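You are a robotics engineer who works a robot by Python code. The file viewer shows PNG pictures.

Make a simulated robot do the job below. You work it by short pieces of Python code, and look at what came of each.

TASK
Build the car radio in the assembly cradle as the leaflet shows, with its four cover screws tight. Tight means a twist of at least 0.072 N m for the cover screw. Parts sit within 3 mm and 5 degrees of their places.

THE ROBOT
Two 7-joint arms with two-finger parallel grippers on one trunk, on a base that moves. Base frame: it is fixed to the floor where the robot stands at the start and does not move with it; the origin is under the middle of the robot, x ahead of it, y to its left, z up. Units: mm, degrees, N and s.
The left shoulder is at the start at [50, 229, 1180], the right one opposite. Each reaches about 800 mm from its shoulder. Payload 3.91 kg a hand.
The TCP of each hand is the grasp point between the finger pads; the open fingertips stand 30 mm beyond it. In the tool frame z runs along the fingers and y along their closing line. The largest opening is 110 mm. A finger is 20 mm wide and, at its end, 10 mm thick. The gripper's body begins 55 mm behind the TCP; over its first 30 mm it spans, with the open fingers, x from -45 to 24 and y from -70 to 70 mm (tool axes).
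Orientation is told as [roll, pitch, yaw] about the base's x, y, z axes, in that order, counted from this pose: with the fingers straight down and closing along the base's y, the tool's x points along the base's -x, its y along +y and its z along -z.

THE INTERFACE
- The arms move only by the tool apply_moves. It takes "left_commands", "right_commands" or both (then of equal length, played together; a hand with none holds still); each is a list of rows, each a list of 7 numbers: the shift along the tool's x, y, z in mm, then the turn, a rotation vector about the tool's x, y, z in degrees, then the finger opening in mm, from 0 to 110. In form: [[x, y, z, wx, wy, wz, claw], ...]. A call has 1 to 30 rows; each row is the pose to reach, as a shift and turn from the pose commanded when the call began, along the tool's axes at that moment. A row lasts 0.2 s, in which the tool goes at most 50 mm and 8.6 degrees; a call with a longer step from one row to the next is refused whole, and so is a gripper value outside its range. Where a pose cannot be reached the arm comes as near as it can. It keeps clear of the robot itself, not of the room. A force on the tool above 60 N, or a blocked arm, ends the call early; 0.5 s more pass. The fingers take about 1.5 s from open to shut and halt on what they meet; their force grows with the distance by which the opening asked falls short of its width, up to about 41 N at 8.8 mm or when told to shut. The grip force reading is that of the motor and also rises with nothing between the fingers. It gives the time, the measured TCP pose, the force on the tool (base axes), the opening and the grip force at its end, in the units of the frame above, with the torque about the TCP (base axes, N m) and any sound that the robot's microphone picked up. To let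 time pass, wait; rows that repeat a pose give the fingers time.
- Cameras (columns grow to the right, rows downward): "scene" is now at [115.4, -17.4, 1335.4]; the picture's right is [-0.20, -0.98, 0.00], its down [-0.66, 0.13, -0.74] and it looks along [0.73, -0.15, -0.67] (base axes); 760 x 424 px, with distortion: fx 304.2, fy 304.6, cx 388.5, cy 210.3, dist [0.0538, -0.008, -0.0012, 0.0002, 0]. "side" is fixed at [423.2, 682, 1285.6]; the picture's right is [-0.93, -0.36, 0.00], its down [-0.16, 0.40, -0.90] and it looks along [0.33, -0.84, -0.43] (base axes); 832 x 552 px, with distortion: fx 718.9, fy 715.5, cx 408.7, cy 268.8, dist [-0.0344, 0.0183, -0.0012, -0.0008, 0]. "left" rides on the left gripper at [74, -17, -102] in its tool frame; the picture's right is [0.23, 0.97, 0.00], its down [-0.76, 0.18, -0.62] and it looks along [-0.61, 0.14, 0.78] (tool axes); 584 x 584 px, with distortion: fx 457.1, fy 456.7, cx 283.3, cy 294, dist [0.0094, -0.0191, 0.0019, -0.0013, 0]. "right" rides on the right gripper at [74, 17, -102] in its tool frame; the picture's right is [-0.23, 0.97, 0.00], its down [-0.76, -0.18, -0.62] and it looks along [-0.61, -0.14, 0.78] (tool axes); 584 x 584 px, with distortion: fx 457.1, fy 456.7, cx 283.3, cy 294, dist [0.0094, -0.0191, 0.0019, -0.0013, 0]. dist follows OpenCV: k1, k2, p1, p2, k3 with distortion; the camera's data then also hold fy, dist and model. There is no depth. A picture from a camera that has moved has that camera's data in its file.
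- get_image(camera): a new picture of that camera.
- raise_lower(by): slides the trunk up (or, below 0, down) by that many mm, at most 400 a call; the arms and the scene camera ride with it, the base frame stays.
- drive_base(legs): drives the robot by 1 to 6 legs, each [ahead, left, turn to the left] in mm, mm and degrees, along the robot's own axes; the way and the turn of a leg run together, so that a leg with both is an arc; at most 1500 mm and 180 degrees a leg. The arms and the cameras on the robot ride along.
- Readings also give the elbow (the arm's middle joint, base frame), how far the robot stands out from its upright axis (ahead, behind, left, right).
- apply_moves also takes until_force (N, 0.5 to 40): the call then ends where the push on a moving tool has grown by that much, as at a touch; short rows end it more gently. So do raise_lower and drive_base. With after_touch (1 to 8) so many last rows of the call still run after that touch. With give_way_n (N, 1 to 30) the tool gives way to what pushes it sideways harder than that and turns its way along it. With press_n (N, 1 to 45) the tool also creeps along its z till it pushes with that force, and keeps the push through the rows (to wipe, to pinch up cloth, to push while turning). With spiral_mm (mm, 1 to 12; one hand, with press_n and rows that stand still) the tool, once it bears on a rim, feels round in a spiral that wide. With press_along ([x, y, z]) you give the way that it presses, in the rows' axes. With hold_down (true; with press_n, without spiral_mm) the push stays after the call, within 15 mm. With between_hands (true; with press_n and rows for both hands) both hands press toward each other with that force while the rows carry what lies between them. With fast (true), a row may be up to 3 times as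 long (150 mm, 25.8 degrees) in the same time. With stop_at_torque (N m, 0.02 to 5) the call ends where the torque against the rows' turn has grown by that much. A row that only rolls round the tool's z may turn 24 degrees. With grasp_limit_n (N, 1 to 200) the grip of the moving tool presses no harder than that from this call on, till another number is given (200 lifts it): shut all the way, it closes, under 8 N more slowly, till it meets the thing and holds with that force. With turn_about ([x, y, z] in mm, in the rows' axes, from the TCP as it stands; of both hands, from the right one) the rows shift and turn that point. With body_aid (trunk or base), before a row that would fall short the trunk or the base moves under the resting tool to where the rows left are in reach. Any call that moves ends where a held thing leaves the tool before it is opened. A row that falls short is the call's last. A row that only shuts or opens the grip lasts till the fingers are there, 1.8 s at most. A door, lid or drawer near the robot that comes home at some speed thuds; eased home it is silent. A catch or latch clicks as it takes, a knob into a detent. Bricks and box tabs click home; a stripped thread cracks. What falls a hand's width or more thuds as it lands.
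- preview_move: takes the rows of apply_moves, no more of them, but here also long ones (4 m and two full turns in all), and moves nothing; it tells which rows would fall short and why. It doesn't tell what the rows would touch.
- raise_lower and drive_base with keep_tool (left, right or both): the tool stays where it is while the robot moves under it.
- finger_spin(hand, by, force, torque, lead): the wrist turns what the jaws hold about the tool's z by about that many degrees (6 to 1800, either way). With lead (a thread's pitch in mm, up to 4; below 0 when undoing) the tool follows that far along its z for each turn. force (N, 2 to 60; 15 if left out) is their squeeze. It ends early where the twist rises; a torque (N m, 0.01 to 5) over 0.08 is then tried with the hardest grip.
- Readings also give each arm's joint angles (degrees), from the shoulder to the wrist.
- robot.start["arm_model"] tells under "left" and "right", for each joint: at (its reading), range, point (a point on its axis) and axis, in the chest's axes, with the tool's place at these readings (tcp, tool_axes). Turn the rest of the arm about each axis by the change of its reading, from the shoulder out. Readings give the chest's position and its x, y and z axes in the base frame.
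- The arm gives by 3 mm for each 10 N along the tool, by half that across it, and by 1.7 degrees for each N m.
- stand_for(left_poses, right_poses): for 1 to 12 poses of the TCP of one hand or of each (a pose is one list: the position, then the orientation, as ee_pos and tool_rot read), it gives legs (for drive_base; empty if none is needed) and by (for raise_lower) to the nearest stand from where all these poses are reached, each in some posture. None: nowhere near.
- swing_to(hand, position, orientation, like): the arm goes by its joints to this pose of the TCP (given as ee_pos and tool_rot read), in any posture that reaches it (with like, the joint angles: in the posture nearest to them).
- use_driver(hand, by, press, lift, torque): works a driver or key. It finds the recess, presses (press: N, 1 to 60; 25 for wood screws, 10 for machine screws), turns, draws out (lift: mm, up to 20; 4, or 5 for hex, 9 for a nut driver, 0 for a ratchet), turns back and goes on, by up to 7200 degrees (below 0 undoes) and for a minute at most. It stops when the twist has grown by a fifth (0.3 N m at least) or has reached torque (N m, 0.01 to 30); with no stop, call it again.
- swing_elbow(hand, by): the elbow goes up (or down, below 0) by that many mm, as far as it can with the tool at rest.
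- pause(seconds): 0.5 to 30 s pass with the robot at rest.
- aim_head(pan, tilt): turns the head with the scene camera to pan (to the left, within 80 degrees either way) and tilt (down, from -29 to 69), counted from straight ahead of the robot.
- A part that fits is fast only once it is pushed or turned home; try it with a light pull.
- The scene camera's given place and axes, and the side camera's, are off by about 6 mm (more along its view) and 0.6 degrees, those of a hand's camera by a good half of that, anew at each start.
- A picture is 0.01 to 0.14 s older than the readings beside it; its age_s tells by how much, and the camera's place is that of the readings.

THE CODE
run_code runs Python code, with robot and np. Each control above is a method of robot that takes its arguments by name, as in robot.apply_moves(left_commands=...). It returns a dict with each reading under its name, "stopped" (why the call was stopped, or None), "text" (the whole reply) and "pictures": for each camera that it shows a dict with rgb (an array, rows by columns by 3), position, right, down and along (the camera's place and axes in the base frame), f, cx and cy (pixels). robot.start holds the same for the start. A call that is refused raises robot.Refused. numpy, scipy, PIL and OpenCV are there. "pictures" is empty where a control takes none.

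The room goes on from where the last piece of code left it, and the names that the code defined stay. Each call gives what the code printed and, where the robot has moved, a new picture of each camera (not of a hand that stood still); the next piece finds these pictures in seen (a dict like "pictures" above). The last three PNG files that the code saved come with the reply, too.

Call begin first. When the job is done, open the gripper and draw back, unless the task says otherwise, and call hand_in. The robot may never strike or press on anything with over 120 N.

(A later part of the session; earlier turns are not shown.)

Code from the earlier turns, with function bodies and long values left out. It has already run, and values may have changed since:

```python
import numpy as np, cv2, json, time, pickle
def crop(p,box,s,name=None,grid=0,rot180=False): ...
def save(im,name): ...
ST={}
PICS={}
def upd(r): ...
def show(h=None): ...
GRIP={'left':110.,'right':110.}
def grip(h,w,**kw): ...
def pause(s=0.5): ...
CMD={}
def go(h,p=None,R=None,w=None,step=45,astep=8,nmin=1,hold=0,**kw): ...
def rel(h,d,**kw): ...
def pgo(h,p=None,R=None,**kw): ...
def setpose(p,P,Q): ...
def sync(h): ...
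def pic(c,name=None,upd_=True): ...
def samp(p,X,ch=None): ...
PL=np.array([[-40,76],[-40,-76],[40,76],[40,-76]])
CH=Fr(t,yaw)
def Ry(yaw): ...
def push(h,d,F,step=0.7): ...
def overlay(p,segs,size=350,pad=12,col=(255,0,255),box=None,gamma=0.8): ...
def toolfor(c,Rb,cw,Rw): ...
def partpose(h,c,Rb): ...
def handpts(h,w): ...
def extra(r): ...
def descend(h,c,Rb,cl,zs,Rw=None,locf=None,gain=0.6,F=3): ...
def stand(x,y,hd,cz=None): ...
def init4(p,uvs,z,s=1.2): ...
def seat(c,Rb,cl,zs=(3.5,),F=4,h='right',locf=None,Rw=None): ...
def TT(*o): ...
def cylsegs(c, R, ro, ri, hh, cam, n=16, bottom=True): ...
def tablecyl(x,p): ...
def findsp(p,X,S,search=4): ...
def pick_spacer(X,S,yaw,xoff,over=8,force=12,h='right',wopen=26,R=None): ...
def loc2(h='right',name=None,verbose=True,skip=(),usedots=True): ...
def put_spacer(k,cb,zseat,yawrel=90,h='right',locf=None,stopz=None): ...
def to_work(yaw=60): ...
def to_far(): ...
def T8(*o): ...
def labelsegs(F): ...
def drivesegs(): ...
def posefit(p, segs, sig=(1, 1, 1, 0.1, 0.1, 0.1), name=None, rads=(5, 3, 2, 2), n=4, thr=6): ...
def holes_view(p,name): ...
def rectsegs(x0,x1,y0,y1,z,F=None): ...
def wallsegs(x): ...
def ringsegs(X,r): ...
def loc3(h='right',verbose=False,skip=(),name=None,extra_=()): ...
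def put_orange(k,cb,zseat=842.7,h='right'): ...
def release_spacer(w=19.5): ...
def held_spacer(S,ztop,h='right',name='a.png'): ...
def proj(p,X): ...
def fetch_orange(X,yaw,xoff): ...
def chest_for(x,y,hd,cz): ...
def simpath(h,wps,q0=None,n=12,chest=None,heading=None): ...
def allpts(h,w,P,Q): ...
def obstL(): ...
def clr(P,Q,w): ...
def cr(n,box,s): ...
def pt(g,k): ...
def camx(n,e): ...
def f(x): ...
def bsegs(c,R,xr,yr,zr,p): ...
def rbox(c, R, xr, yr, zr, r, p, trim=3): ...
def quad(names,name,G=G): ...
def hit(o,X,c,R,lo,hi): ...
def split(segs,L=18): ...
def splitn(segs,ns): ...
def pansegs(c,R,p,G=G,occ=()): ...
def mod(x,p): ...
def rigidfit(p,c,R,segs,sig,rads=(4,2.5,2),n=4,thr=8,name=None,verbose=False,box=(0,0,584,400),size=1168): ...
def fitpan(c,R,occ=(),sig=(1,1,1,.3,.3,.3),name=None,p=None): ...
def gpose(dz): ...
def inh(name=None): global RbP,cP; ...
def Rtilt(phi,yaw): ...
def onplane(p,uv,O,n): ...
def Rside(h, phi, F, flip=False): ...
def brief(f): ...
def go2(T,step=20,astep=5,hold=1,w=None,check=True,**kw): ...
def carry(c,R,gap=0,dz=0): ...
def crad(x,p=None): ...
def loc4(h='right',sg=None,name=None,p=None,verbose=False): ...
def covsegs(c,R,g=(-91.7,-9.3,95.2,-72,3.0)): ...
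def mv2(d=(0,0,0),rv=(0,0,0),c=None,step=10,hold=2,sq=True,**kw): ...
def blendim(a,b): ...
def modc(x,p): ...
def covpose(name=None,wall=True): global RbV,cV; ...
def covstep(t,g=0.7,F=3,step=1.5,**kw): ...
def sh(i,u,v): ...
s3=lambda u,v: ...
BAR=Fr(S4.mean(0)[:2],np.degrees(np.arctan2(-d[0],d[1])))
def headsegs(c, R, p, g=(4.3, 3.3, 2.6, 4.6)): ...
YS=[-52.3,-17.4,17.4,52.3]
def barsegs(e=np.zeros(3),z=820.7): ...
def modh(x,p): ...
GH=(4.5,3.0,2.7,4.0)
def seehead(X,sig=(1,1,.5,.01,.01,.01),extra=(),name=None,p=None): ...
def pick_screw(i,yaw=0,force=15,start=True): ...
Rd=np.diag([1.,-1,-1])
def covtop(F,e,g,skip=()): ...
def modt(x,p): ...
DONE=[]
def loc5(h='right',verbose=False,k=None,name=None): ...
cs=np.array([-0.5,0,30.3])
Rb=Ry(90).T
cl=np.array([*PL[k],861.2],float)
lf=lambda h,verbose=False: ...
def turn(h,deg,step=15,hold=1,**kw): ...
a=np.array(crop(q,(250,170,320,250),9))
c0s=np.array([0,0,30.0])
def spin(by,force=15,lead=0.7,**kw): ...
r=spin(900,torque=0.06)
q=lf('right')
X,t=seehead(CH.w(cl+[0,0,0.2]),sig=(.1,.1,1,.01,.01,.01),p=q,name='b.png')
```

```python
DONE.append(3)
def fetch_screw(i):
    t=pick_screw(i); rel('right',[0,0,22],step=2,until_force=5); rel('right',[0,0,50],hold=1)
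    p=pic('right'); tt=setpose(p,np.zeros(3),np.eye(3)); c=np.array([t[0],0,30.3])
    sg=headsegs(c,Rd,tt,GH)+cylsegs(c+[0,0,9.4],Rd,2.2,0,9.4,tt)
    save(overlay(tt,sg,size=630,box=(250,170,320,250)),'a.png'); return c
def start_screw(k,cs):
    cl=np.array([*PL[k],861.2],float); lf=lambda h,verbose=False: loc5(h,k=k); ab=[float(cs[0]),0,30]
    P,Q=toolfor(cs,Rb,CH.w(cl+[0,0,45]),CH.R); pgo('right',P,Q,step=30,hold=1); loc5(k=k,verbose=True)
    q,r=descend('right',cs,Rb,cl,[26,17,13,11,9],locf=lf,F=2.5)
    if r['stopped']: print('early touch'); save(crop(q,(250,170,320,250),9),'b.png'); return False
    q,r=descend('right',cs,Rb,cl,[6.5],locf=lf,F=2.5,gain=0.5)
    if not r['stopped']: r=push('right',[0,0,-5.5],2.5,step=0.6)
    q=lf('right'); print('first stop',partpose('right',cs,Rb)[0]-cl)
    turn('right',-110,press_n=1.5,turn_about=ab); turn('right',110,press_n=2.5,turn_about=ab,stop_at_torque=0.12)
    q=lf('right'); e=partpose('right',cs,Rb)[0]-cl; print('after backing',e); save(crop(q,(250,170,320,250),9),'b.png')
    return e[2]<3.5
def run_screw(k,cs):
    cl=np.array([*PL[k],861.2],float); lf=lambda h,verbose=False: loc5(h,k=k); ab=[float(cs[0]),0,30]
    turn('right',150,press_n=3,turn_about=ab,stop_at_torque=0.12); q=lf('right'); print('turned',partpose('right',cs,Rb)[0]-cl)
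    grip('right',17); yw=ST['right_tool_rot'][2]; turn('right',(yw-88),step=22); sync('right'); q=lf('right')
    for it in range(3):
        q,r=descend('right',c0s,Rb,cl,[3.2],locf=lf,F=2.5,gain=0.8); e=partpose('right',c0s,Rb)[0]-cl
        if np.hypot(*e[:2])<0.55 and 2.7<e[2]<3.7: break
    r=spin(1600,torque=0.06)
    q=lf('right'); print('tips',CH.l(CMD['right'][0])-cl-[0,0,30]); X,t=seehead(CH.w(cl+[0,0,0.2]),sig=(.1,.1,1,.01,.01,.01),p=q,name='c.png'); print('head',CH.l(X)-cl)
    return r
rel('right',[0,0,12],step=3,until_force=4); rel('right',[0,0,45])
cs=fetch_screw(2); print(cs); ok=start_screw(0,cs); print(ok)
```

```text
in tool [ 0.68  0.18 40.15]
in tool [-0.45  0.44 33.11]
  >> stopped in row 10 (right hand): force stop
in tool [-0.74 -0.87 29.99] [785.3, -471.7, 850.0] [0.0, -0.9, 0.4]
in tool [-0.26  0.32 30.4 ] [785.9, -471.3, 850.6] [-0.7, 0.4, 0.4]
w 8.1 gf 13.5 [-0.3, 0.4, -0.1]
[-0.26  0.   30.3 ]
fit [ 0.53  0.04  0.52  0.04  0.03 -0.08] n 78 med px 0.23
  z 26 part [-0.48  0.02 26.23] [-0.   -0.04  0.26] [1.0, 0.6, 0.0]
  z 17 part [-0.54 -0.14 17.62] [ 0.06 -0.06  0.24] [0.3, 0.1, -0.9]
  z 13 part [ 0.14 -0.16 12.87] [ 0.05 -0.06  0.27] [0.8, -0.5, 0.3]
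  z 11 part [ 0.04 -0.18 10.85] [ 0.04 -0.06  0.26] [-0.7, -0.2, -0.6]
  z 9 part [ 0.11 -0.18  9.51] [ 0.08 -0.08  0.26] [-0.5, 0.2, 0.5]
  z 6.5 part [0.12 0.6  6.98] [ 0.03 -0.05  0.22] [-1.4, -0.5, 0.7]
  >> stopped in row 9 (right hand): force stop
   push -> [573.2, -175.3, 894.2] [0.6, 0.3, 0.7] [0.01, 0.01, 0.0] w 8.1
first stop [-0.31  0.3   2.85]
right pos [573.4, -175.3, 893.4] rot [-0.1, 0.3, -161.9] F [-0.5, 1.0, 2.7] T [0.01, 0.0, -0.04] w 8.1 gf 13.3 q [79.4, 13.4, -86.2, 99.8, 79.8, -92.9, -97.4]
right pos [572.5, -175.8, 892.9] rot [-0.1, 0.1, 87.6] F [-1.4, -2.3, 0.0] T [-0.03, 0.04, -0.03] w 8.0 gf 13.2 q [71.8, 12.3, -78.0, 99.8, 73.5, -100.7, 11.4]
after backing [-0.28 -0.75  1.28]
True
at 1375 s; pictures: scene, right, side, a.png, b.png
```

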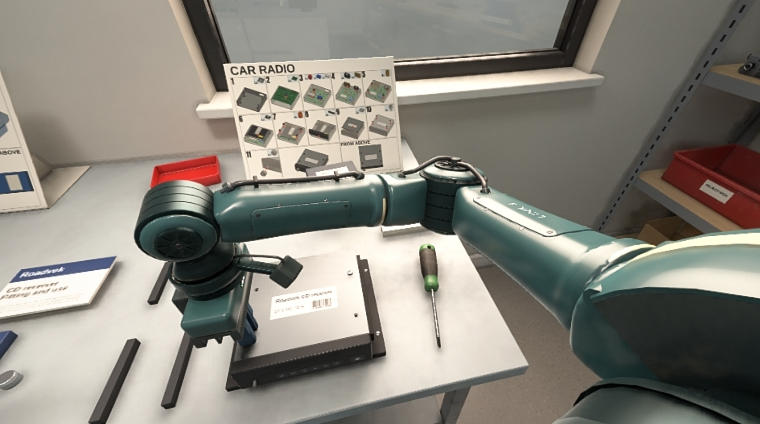

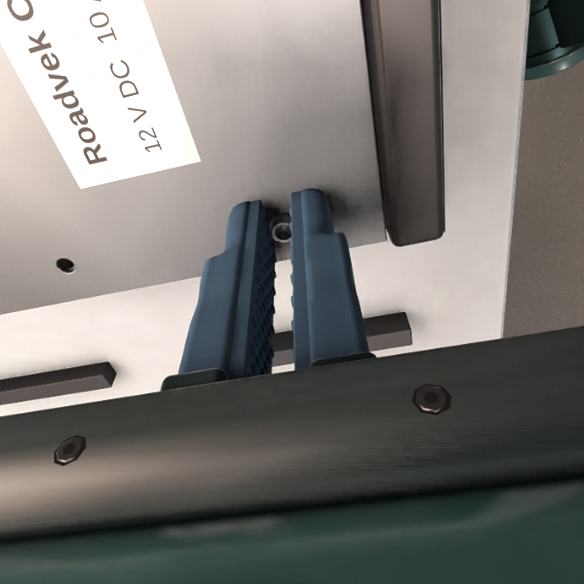

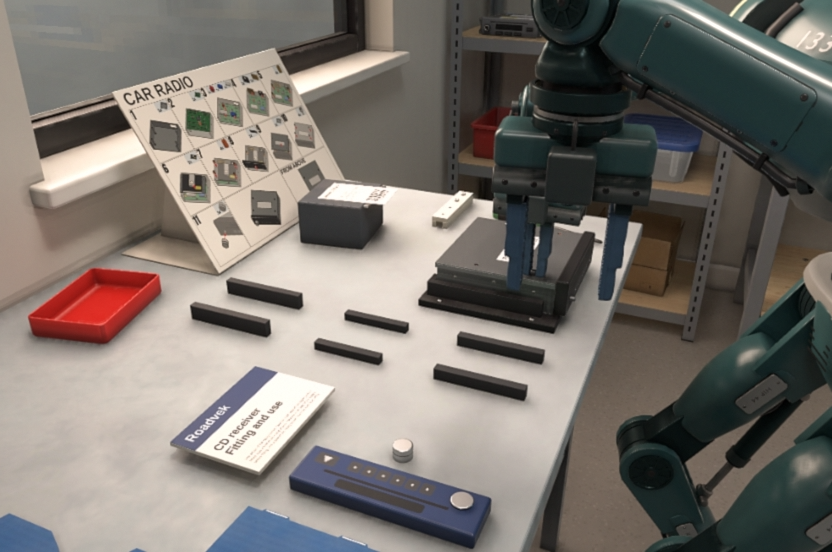

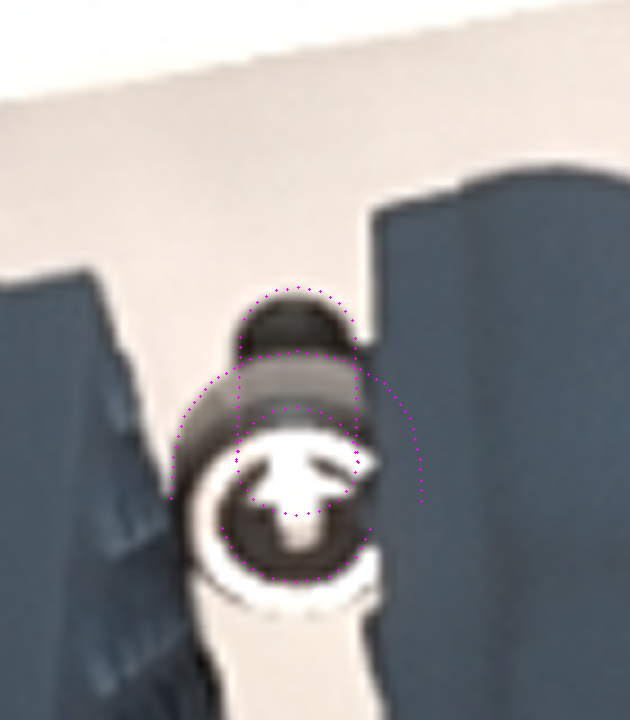

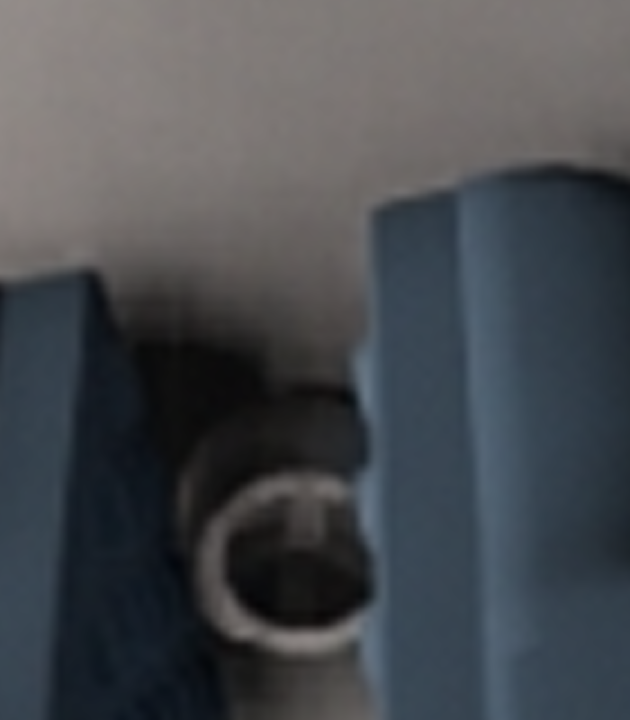

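```python
def run_screw(k,cs,first=100):
    cl=np.array([*PL[k],861.2],float); lf=lambda h,verbose=False: loc5(h,k=k); ab=[float(cs[0]),0,30]
    if first: turn('right',first,press_n=1.5,turn_about=ab,stop_at_torque=0.12); q=lf('right'); print('turned',partpose('right',cs,Rb)[0]-cl)
    grip('right',17); yw=ST['right_tool_rot'][2]
    if abs(yw-88)>3: turn('right',(yw-88),step=22)
    sync('right'); q=lf('right')
    for it in range(3):
        q,r=descend('right',c0s,Rb,cl,[3.2],locf=lf,F=2.5,gain=0.8); e=partpose('right',c0s,Rb)[0]-cl
        if np.hypot(*e[:2])<0.55 and 2.7<e[2]<3.7: break
    r=spin(1600,torque=0.06)
    q=lf('right'); print('tips',CH.l(CMD['right'][0])-cl-[0,0,30]); X,t=seehead(CH.w(cl+[0,0,0.2]),sig=(.1,.1,1,.01,.01,.01),p=q,name='c.png'); print('head',CH.l(X)-cl)
    return r
r=run_screw(0,cs)
```

```text
right pos [573.2, -174.8, 891.7] rot [0.1, 0.1, -12.1] F [-1.9, 1.0, 2.2] T [0.0, 0.09, 0.01] w 8.1 gf 13.8 q [61.7, 9.3, -67.0, 99.8, 63.8, -110.1, 107.1]
turned [-0.31  0.17  0.22]
right pos [570.7, -174.0, 891.4] rot [0.0, -0.4, 88.3] F [-0.6, 0.2, -0.3] T [0.06, 0.01, 0.0] w 16.9 gf 0.1 q [76.4, 13.2, -83.4, 99.8, 77.5, -95.2, 11.9]
  z 3.2 part [-0.27 -0.88  3.37] [ 0.03 -0.    0.16] [-0.9, -0.1, 0.0]
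  z 3.2 part [ 0.83 -0.25  3.35] [ 0.02 -0.03  0.29] [-0.1, -0.5, -0.3]
  z 3.2 part [ 0.11 -0.34  2.56] [ 0.06 -0.03  0.36] [-0.2, -0.8, -0.4]
  >> fingers rolled: 943.0 | strokes: 8
right pos [573.3, -173.4, 890.4] rot [0.1, 0.2, 90.6] F [-0.2, -0.3, -0.8] T [-0.01, 0.01, 0.01] w 15.1 gf 0.1 q [64.3, 10.2, -70.3, 99.4, 66.3, -107.4, 5.5]
None
tips [-0.34  0.32 -0.06]
head [-0.34  0.01  0.91]
at 1442 s; pictures: scene, right, side, c.png
```

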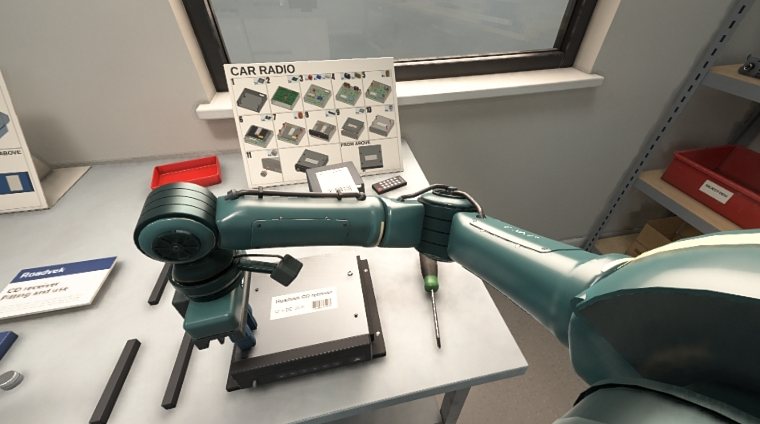

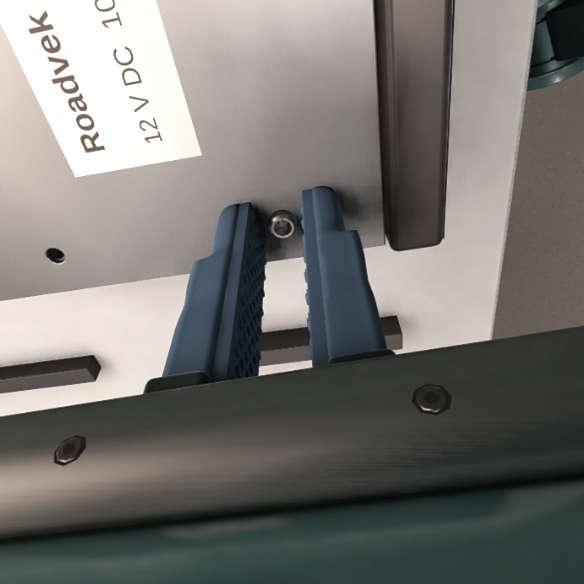

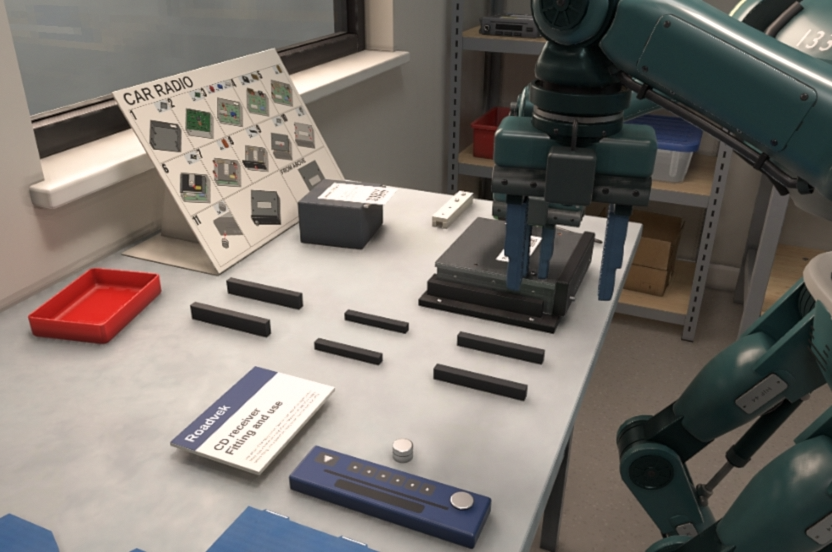

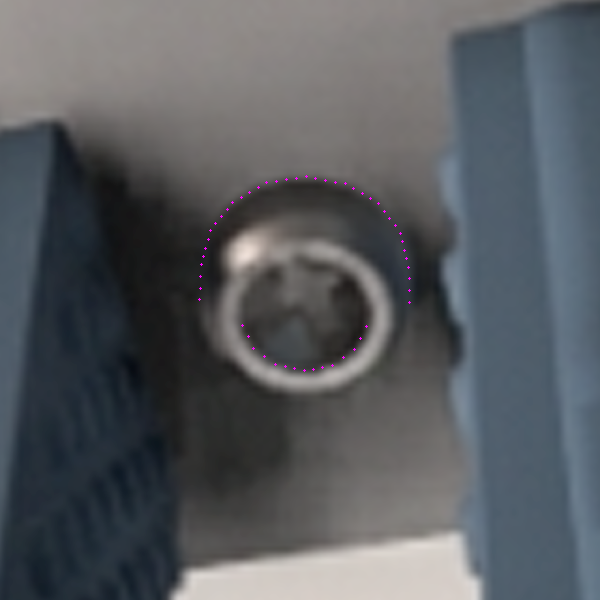

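```python
def finish_screw(k,z=1.5,by=800):
    cl=np.array([*PL[k],861.2],float); lf=lambda h,verbose=False: loc5(h,k=k)
    for it in range(3):
        q,r=descend('right',c0s,Rb,cl,[z],locf=lf,F=2.5,gain=0.7); e=partpose('right',c0s,Rb)[0]-cl
        if np.hypot(*e[:2])<0.6 and z-.4<e[2]<z+.5: break
    r=spin(by,lead=0.5,torque=0.06)
    q=lf('right'); print('tips',CH.l(CMD['right'][0])-cl-[0,0,30]); X,t=seehead(CH.w(cl+[0,0,0.2]),sig=(.1,.1,1,.01,.01,.01),p=q,name='c.png'); print('head',CH.l(X)-cl)
    return r
r=finish_screw(0)
```

```text
z 1.5 part [-0.19  0.05  1.01] [-0.1  -0.04  1.7 ] [0.1, 0.2, 0.2]
  z 1.5 part [0.42 0.91 1.58] [ 0.05 -0.14  0.73] [-0.5, -0.2, 1.0]
  z 1.5 part [-0.12 -0.04  1.55] [ 0.07 -0.16  0.28] [-0.5, 0.6, 0.7]
  >> fingers rolled: 277.0 | strokes: 4 | stopped: the twist at the wrist rose to the torque asked for
right pos [573.4, -173.6, 892.4] rot [0.0, -0.6, 20.7] F [0.9, 0.8, -0.2] T [0.0, -0.02, -0.01] w 14.5 gf 0.1 q [61.5, 9.3, -67.3, 99.9, 63.0, -110.1, 74.3]
the twist at the wrist rose to the torque asked for
tips [-0.02  0.11  0.49]
head [ 0.03 -0.61  4.9 ]
at 1467 s; pictures: scene, right, side, c.png
```

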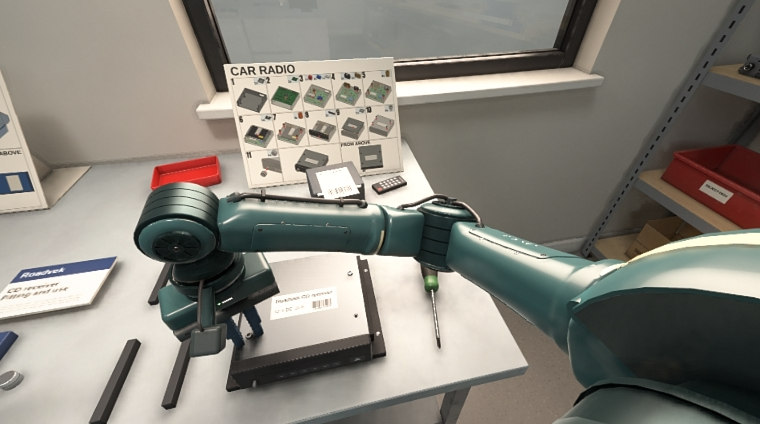

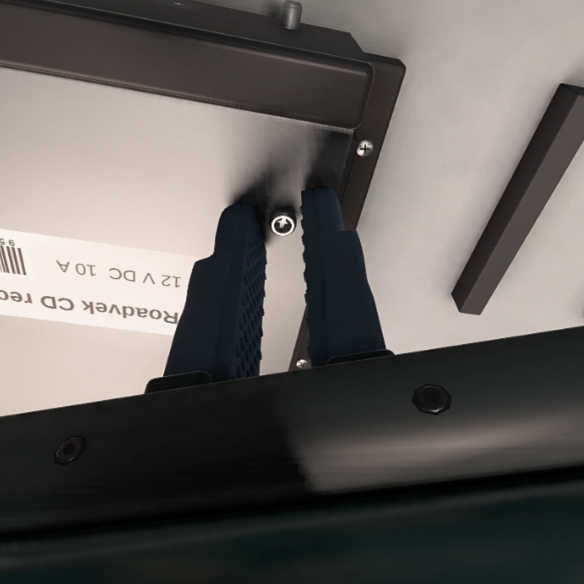

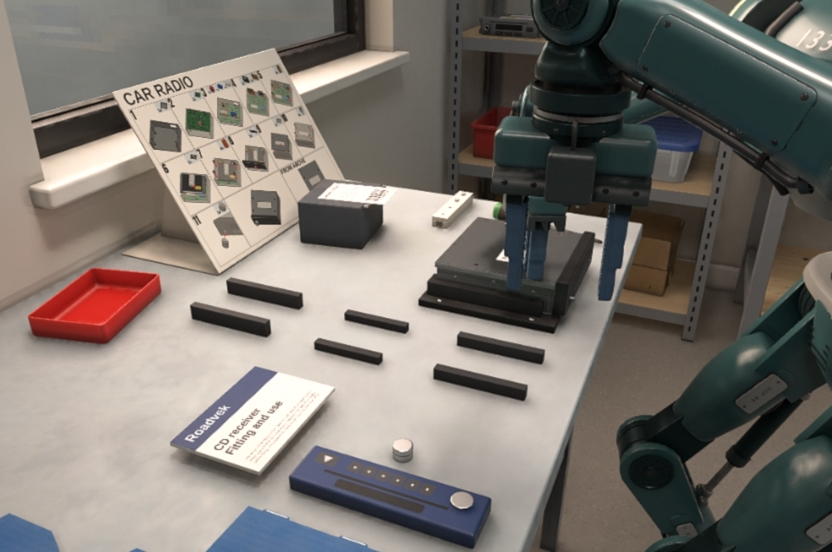

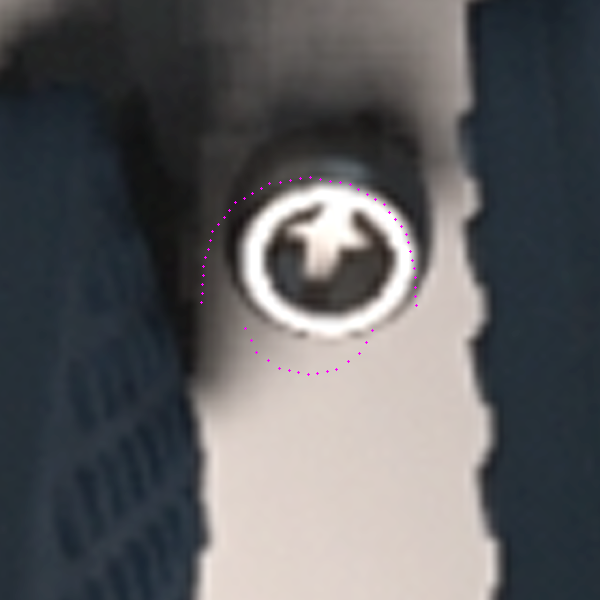

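```python
DONE.append(0)
rel('right',[0,0,12],step=3,until_force=4); rel('right',[0,0,50])
pgo('right',[700,-400,940],Ry(20))
cs=fetch_screw(1); print(cs); ok=start_screw(1,cs); print(ok)
```

```text
in tool [-0.16 -0.92 40.98]
in tool [-0.3   0.87 32.3 ]
  >> stopped in row 10 (right hand): force stop
in tool [-0.54 -0.01 30.  ] [783.7, -507.1, 850.5] [-0.4, -0.5, 0.8]
in tool [-0.75 -0.01 30.4 ] [783.7, -507.1, 850.5] [0.2, -0.3, 0.2]
in tool [-1.12 -0.07 30.4 ] [785.6, -505.9, 850.7] [0.5, 0.2, 0.6]
in tool [-1.98 -1.16 30.41] [785.6, -506.0, 850.9] [-0.2, -1.1, 0.8]
w 7.4 gf 28.8 [0.6, -0.5, 0.3]
[-1.98  0.   30.3 ]
fit [ 0.48 -0.59 -0.05 -0.    0.04 -0.2 ] n 50 med px 0.02
  z 26 part [-0.14  0.47 25.72] [0.02 0.3  0.02] [0.8, 0.5, 0.7]
  z 17 part [ 0.51 -0.78 16.76] [-0.01  0.29  0.06] [0.0, 0.0, 0.2]
  z 13 part [-0.36  0.44 13.1 ] [-0.    0.28  0.02] [0.0, 0.1, -0.1]
  z 11 part [-0.39  0.55 10.84] [-0.01  0.28  0.03] [0.0, 0.3, -0.4]
  >> stopped in row 2 (right hand): force stop
  z 9 part [-0.58 -0.33 10.41] [0.02 0.37 0.03] [-0.9, 0.0, 0.8]
early touch
False
at 1494 s; pictures: scene, right, side, a.png, b.png
```

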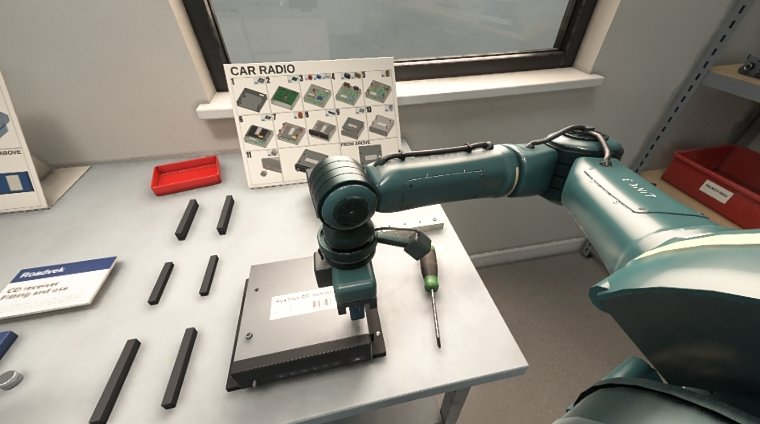

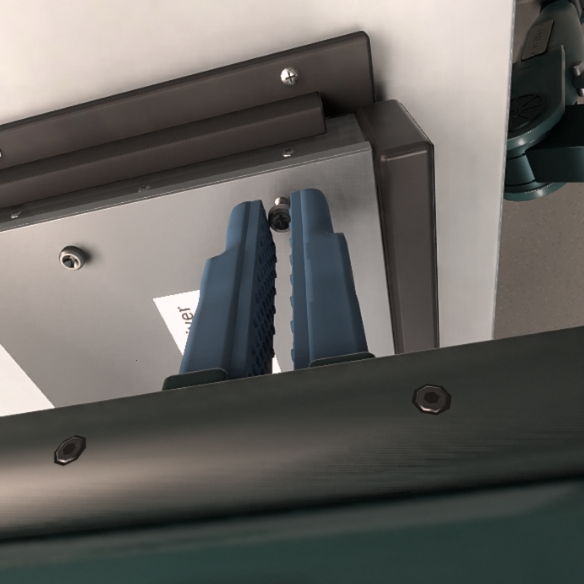

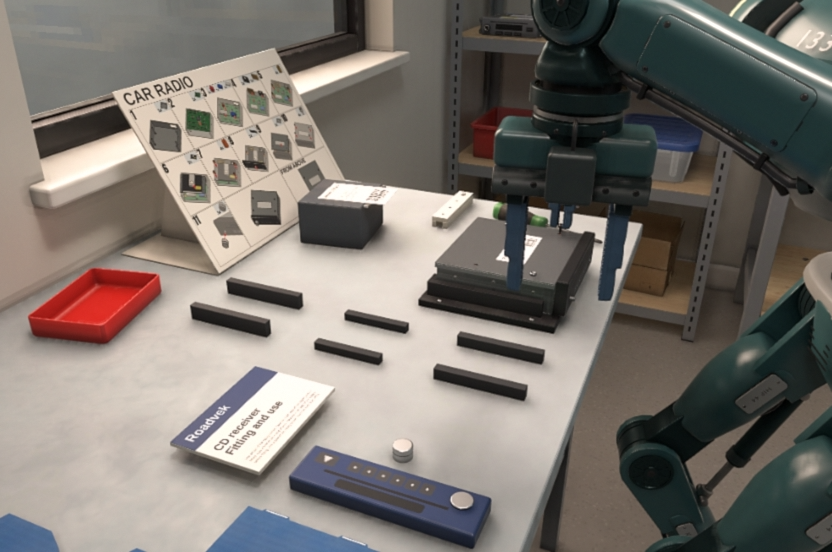

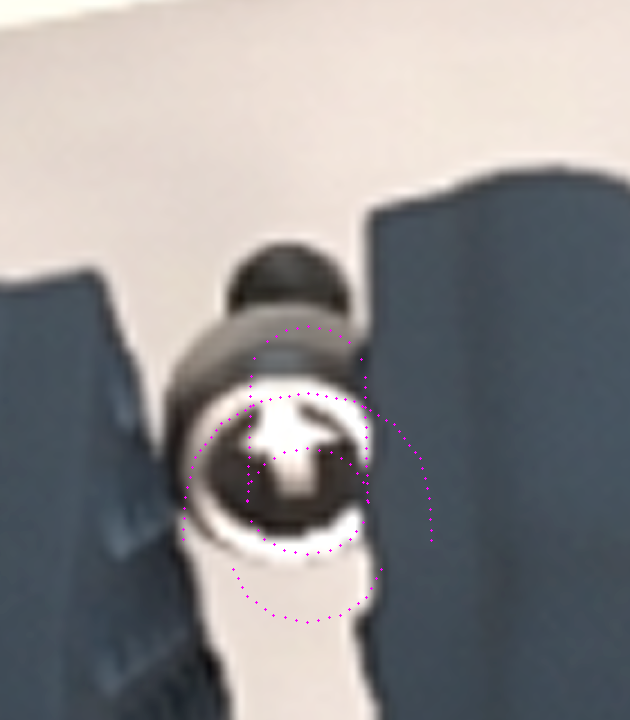

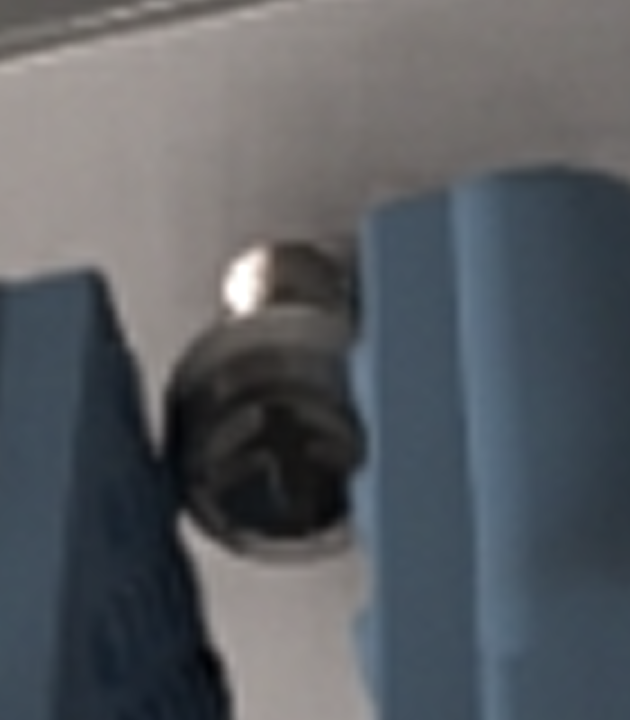

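```python
rel('right',[0,0,40],step=10); pgo('right',[620,-400,935],Ry(88),hold=1)
def held_screw(z,x0=0.0,name='a.png'):
    p=pic('right'); tt=setpose(p,np.zeros(3),np.eye(3)); g=p['rgb'].astype(np.float32).mean(2); best=None
    an=np.radians(np.linspace(-50,50,11)); d=np.c_[np.cos(an),np.sin(an),0*an]
    for x in np.arange(-4,4,0.05):
        c=np.array([x,0,z+9.3]); s=(samp(tt,c+d*2.45,g)-samp(tt,c+d*1.85,g)).mean()
        if best is None or s>best[0]: best=(s,x)
    c=np.array([best[1],0,z]); sg=headsegs(c,Rd,tt,GH)+cylsegs(c+[0,0,9.3],Rd,2.15,0,9.3,tt)
    save(overlay(tt,sg,size=630,box=(250,170,320,250)),name); return c
print(held_screw(30.3) if False else '', end='')
cs=held_screw(31.3); print(cs)
t0=setpose(PICS['sc_held'],np.zeros(3),np.eye(3)); g=t0['rgb'].astype(np.float32).mean(2); an=np.radians(np.linspace(-50,50,11)); d=np.c_[np.cos(an),np.sin(an),0*an]
xs=np.arange(-4,4,.05); print('first screw by this method',xs[np.argmax([(samp(t0,np.array([x,0,39.6])+d*2.45,g)-samp(t0,np.array([x,0,39.6])+d*1.85,g)).mean() for x in xs])])
```

```text
[-0.4  0.  31.3]
first screw by this method -0.4500000000000126
at 1496 s; pictures: scene, right, side, a.png
```

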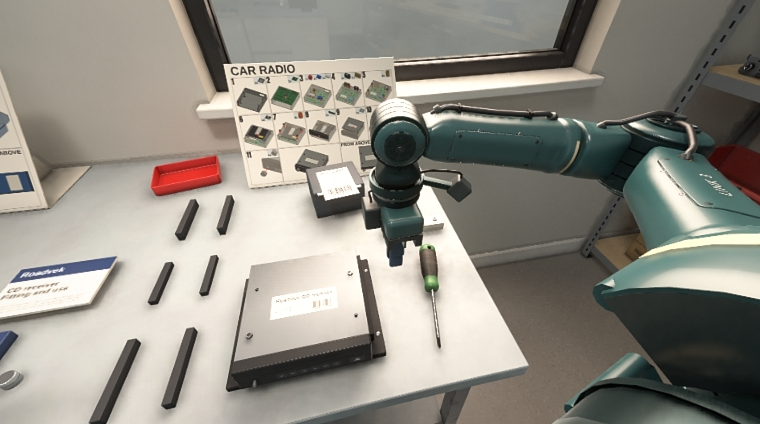

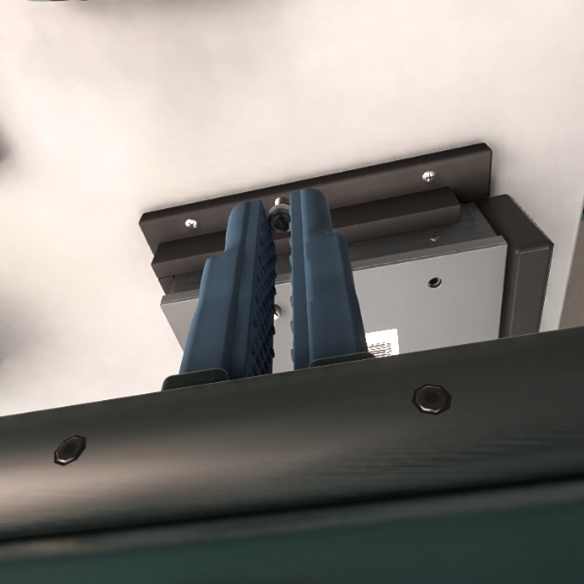

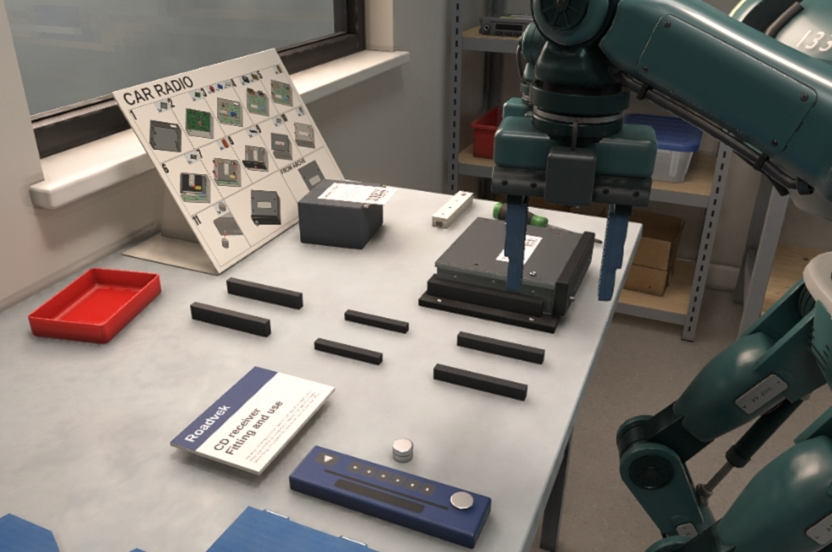

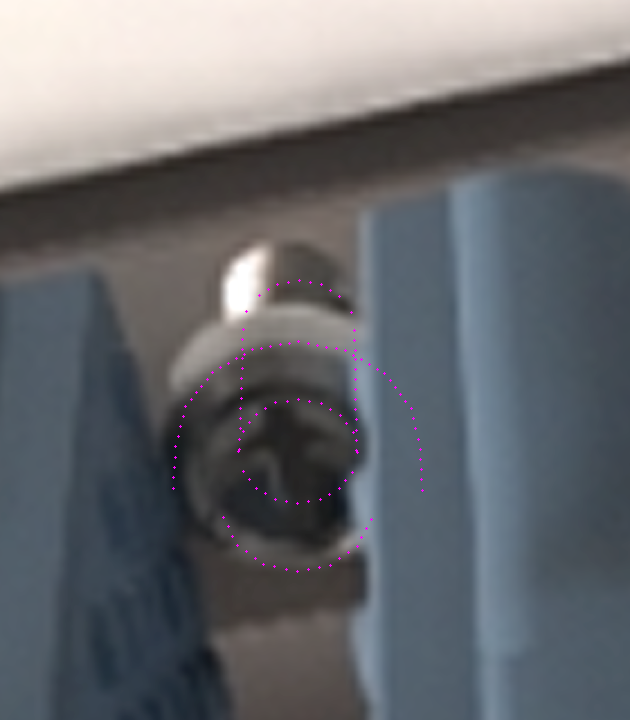

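```python
cs=np.array([1.25,0,31.3])
def start_screw(k,cs):
    cl=np.array([*PL[k],861.2],float); lf=lambda h,verbose=False: loc5(h,k=k); ab=[float(cs[0]),0,30]
    P,Q=toolfor(cs,Rb,CH.w(cl+[0,0,40]),CH.R); pgo('right',P,Q,step=30,hold=1); loc5(k=k,verbose=True)
    q,r=descend('right',cs,Rb,cl,[24,16,12.5,11,9],locf=lf,F=2.5)
    if r['stopped']: print('early touch'); save(crop(q,(250,170,320,250),9),'b.png'); return False
    q,r=descend('right',cs,Rb,cl,[6.5],locf=lf,F=2.5,gain=0.5)
    if not r['stopped']: r=push('right',[0,0,-6],2.5,step=0.6)
    q=lf('right'); e=partpose('right',cs,Rb)[0]-cl; print('first stop',e)
    if e[2]>3.8:
        turn('right',-110,press_n=1.5,turn_about=ab); turn('right',110,press_n=1.5,turn_about=ab,stop_at_torque=0.12)
        q=lf('right'); e=partpose('right',cs,Rb)[0]-cl; print('after backing',e)
    save(crop(q,(250,170,320,250),9),'b.png'); return e[2]<3.8
ok=start_screw(1,cs); print(ok); show('right')
```

```text
fit [ 1.24 -0.24  0.38  0.01  0.03 -0.21] n 47 med px 0.21
  z 24 part [-1.58  0.63 23.95] [ 0.03 -0.16  0.01] [-0.8, 0.4, 0.0]
  z 16 part [ 0.54  0.37 16.72] [ 0.04 -0.23 -0.03] [-0.5, 0.2, -0.2]
  z 12.5 part [ 0.23  0.37 12.9 ] [ 0.04 -0.22 -0.02] [0.1, 0.2, -0.2]
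  z 11 part [ 0.19  0.24 11.04] [ 0.03 -0.21 -0.02] [-0.1, 0.3, -0.8]
  z 9 part [-0.5 -0.   8.4] [ 0.02 -0.2  -0.04] [0.8, -0.3, 1.0]
  z 6.5 part [-0.55  0.14  6.56] [ 0.03 -0.22 -0.03] [1.2, 0.0, 0.7]
  >> stopped in row 9 (right hand): force stop
   push -> [565.2, -325.2, 895.3] [0.3, 0.2, -1.3] [0.01, 0.0, -0.02] w 7.4
first stop [-0.12  0.51  2.38]
True
right pos [565.2, -325.2, 895.3] rot [-0.1, -0.1, 87.6] F [0.3, 0.2, -1.3] T [0.01, 0.0, -0.02] w 7.4 gf 28.7 q [73.3, 41.6, -80.8, 125.0, 78.6, -95.4, 9.2]
at 1506 s; pictures: scene, right, side, b.png
```

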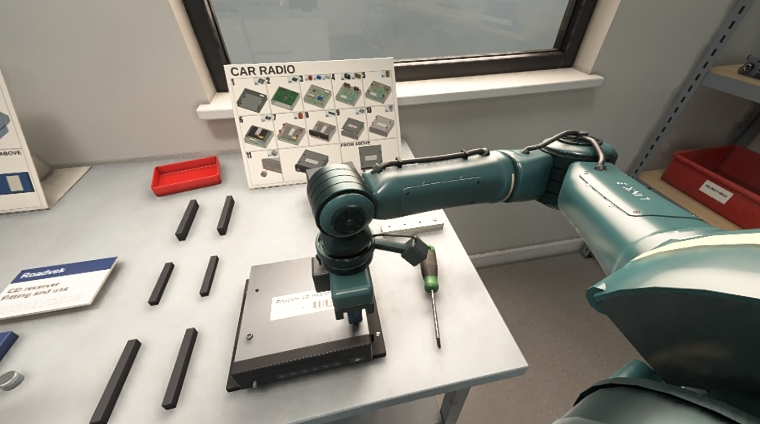

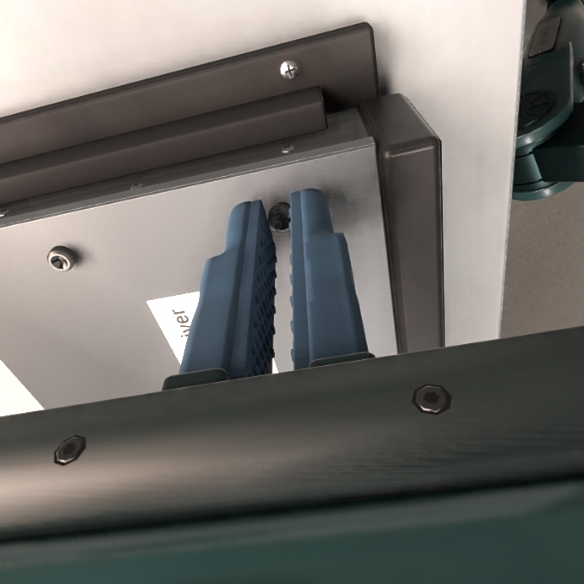

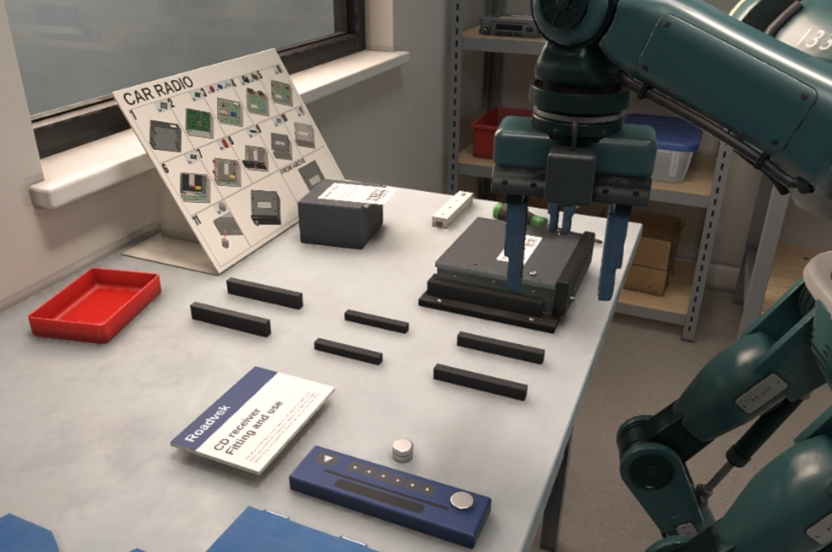

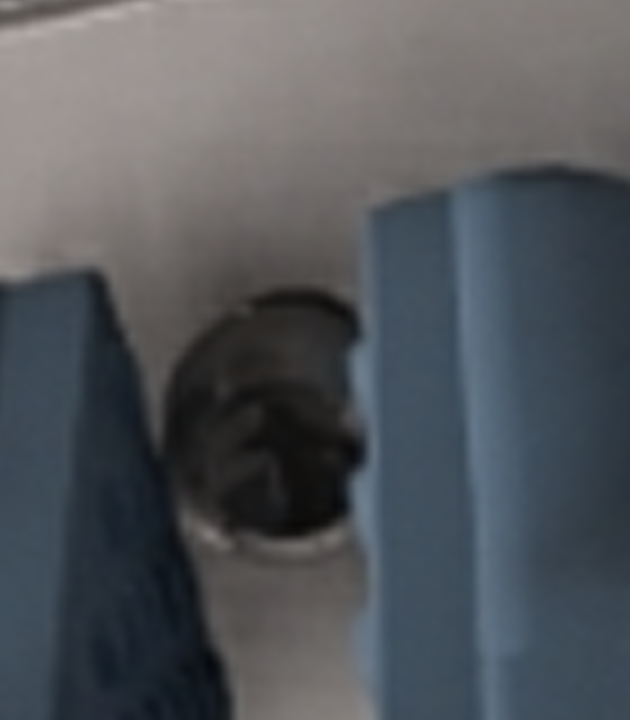

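```python
r=run_screw(1,cs,first=130)
if not r['stopped']: r=finish_screw(1)
```

```text
right pos [567.3, -325.5, 893.3] rot [-0.1, -0.2, -42.9] F [0.2, 0.5, 3.3] T [0.03, -0.02, 0.01] w 7.4 gf 28.8 q [63.4, 40.1, -69.9, 124.9, 74.6, -103.2, 137.2]
turned [-0.1  -0.2   1.81]
right pos [565.4, -326.3, 894.7] rot [0.0, 0.0, 87.9] F [-0.8, 0.0, 0.9] T [0.01, 0.0, -0.01] w 16.7 gf 0.0 q [71.1, 42.0, -78.4, 125.3, 77.7, -96.8, 8.1]
  z 3.2 part [ 0.46 -0.2   2.89] [ 0.06 -0.12  0.19] [-0.2, 0.3, -0.5]
  >> fingers rolled: 929.0 | strokes: 8
right pos [566.8, -327.0, 890.7] rot [-0.1, 0.4, 47.1] F [0.0, -0.5, -0.8] T [-0.02, 0.0, 0.02] w 14.9 gf 0.1 q [54.1, 36.6, -60.3, 124.7, 69.6, -110.6, 44.8]
None
tips [ 0.01  0.03 -0.99]
head [-0.01  0.02  0.62]
  z 1.5 part [-0.41 -0.14  2.35] [ -0.27  -0.25 -20.22] [-0.5, 0.8, 0.0]
  z 1.5 part [-0.55 -0.35  1.08] [ -0.19   0.25 -10.24] [0.0, -0.6, -0.3]
  z 1.5 part [-0.92  0.06  1.31] [-0.02  0.02 -4.99] [-0.1, -0.6, 0.9]
  >> fingers rolled: 380.0 | strokes: 5 | stopped: the twist at the wrist rose to the torque asked for
right pos [567.2, -326.6, 892.5] rot [0.0, -0.1, 101.3] F [0.2, 1.1, 0.3] T [0.0, 0.0, 0.0] w 14.5 gf 0.2 q [61.9, 39.8, -69.0, 125.1, 73.4, -103.6, -7.1]
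the twist at the wrist rose to the torque asked for
tips [ 0.1   0.17 -0.03]
head [0.02 0.   0.44]
at 1606 s; pictures: scene, right, side, c.png
```

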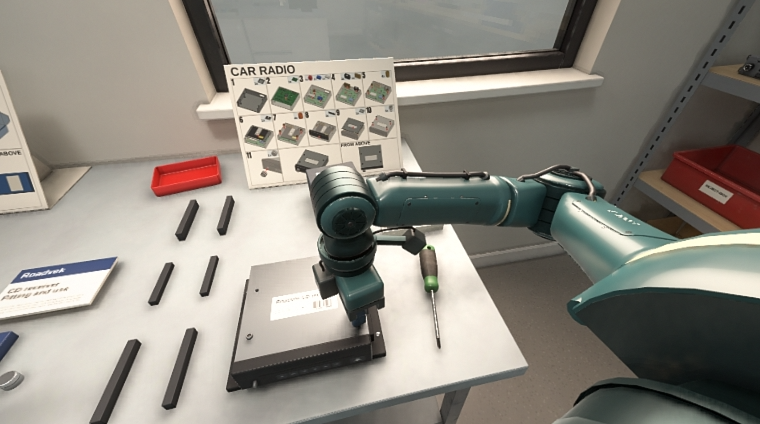

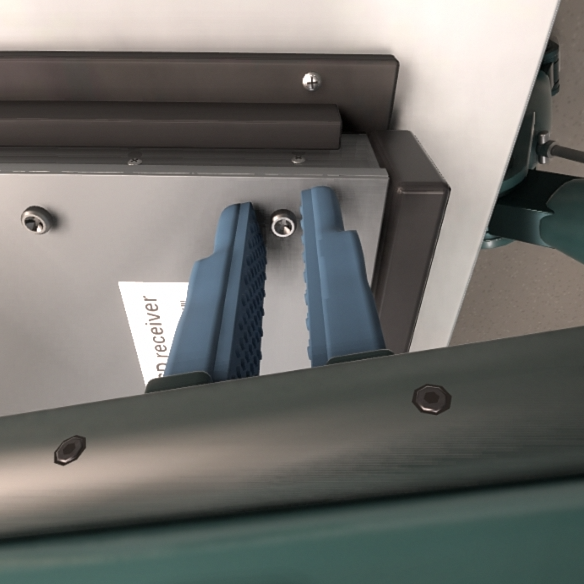

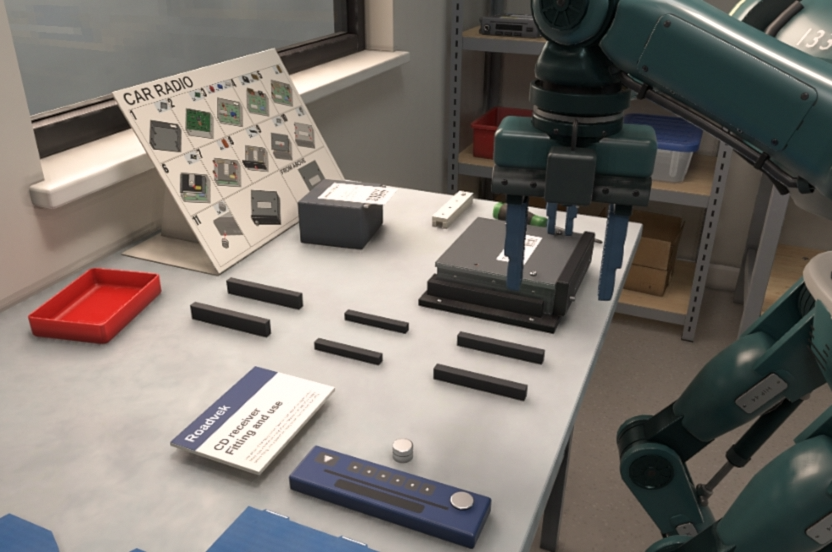

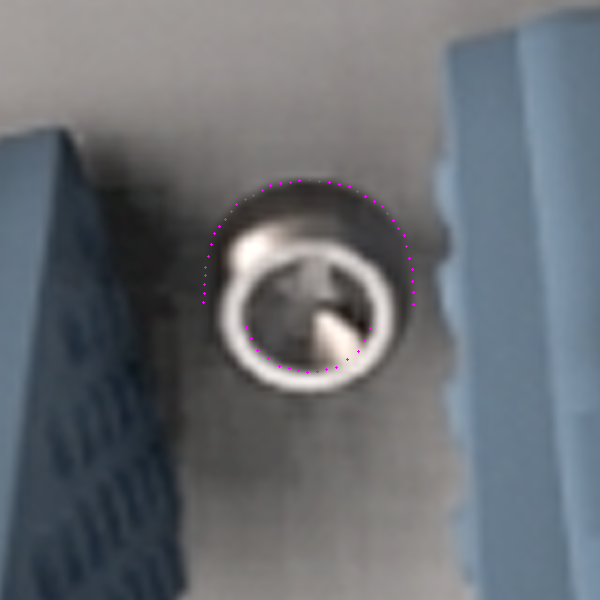

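```python
DONE.append(1)
rel('right',[0,0,12],step=3,until_force=4); rel('right',[0,0,50])
pgo('right',[720,-480,930],Ry(10))
h='right'; Q=Ry(0); X=BAR.w([0,YS[0],820.7])
pgo(h,X+[0,0,70],Q,w=19,step=30,hold=1); go(h,X+[0,0,40],Q,step=8,hold=2)
X,t=seehead(X,sig=(1,1,.1,.01,.01,.01),name='b.png'); print(t)
go(h,X+[0,0,32.5],Q,step=2,hold=1,until_force=3); X,t=seehead(X,sig=(1,1,.1,.01,.01,.01)); print(t)
P0=CMD[h][0]; r=go(h,np.r_[P0[:2]+0.7*(X[:2]-P0[:2]),P0[2]-6],Q,step=0.6,until_force=2.5); assert r['stopped']
p=pic(h); X=p['tcp']+p['R']@np.array([0,0,30.0]); X,t=seehead(X,sig=(1,1,.1,.01,.01,.01),p=p,name='b.png'); print(t)
rel(h,[0,0,0.35],hold=2); grip(h,0,grasp_limit_n=15); pause(.5); show(h)
rel('right',[0,0,22],step=2,until_force=5); rel('right',[0,0,50],hold=1)
cs=held_screw(30.4); print(cs)
```

```text
[-0.19  0.71 39.52]
[ 0.47  1.34 32.61]
  >> stopped in row 11 (right hand): force stop
[-0.48 -0.78 29.99]
right pos [782.7, -540.0, 849.4] rot [-0.1, -0.2, -0.2] F [0.2, -0.5, 0.0] T [-0.01, 0.0, 0.0] w 8.3 gf 13.8 q [67.3, 58.8, -72.4, 82.1, 78.7, -86.3, 36.9]
[-0.3  0.  30.4]
at 1623 s; pictures: scene, right, side, b.png, a.png
```

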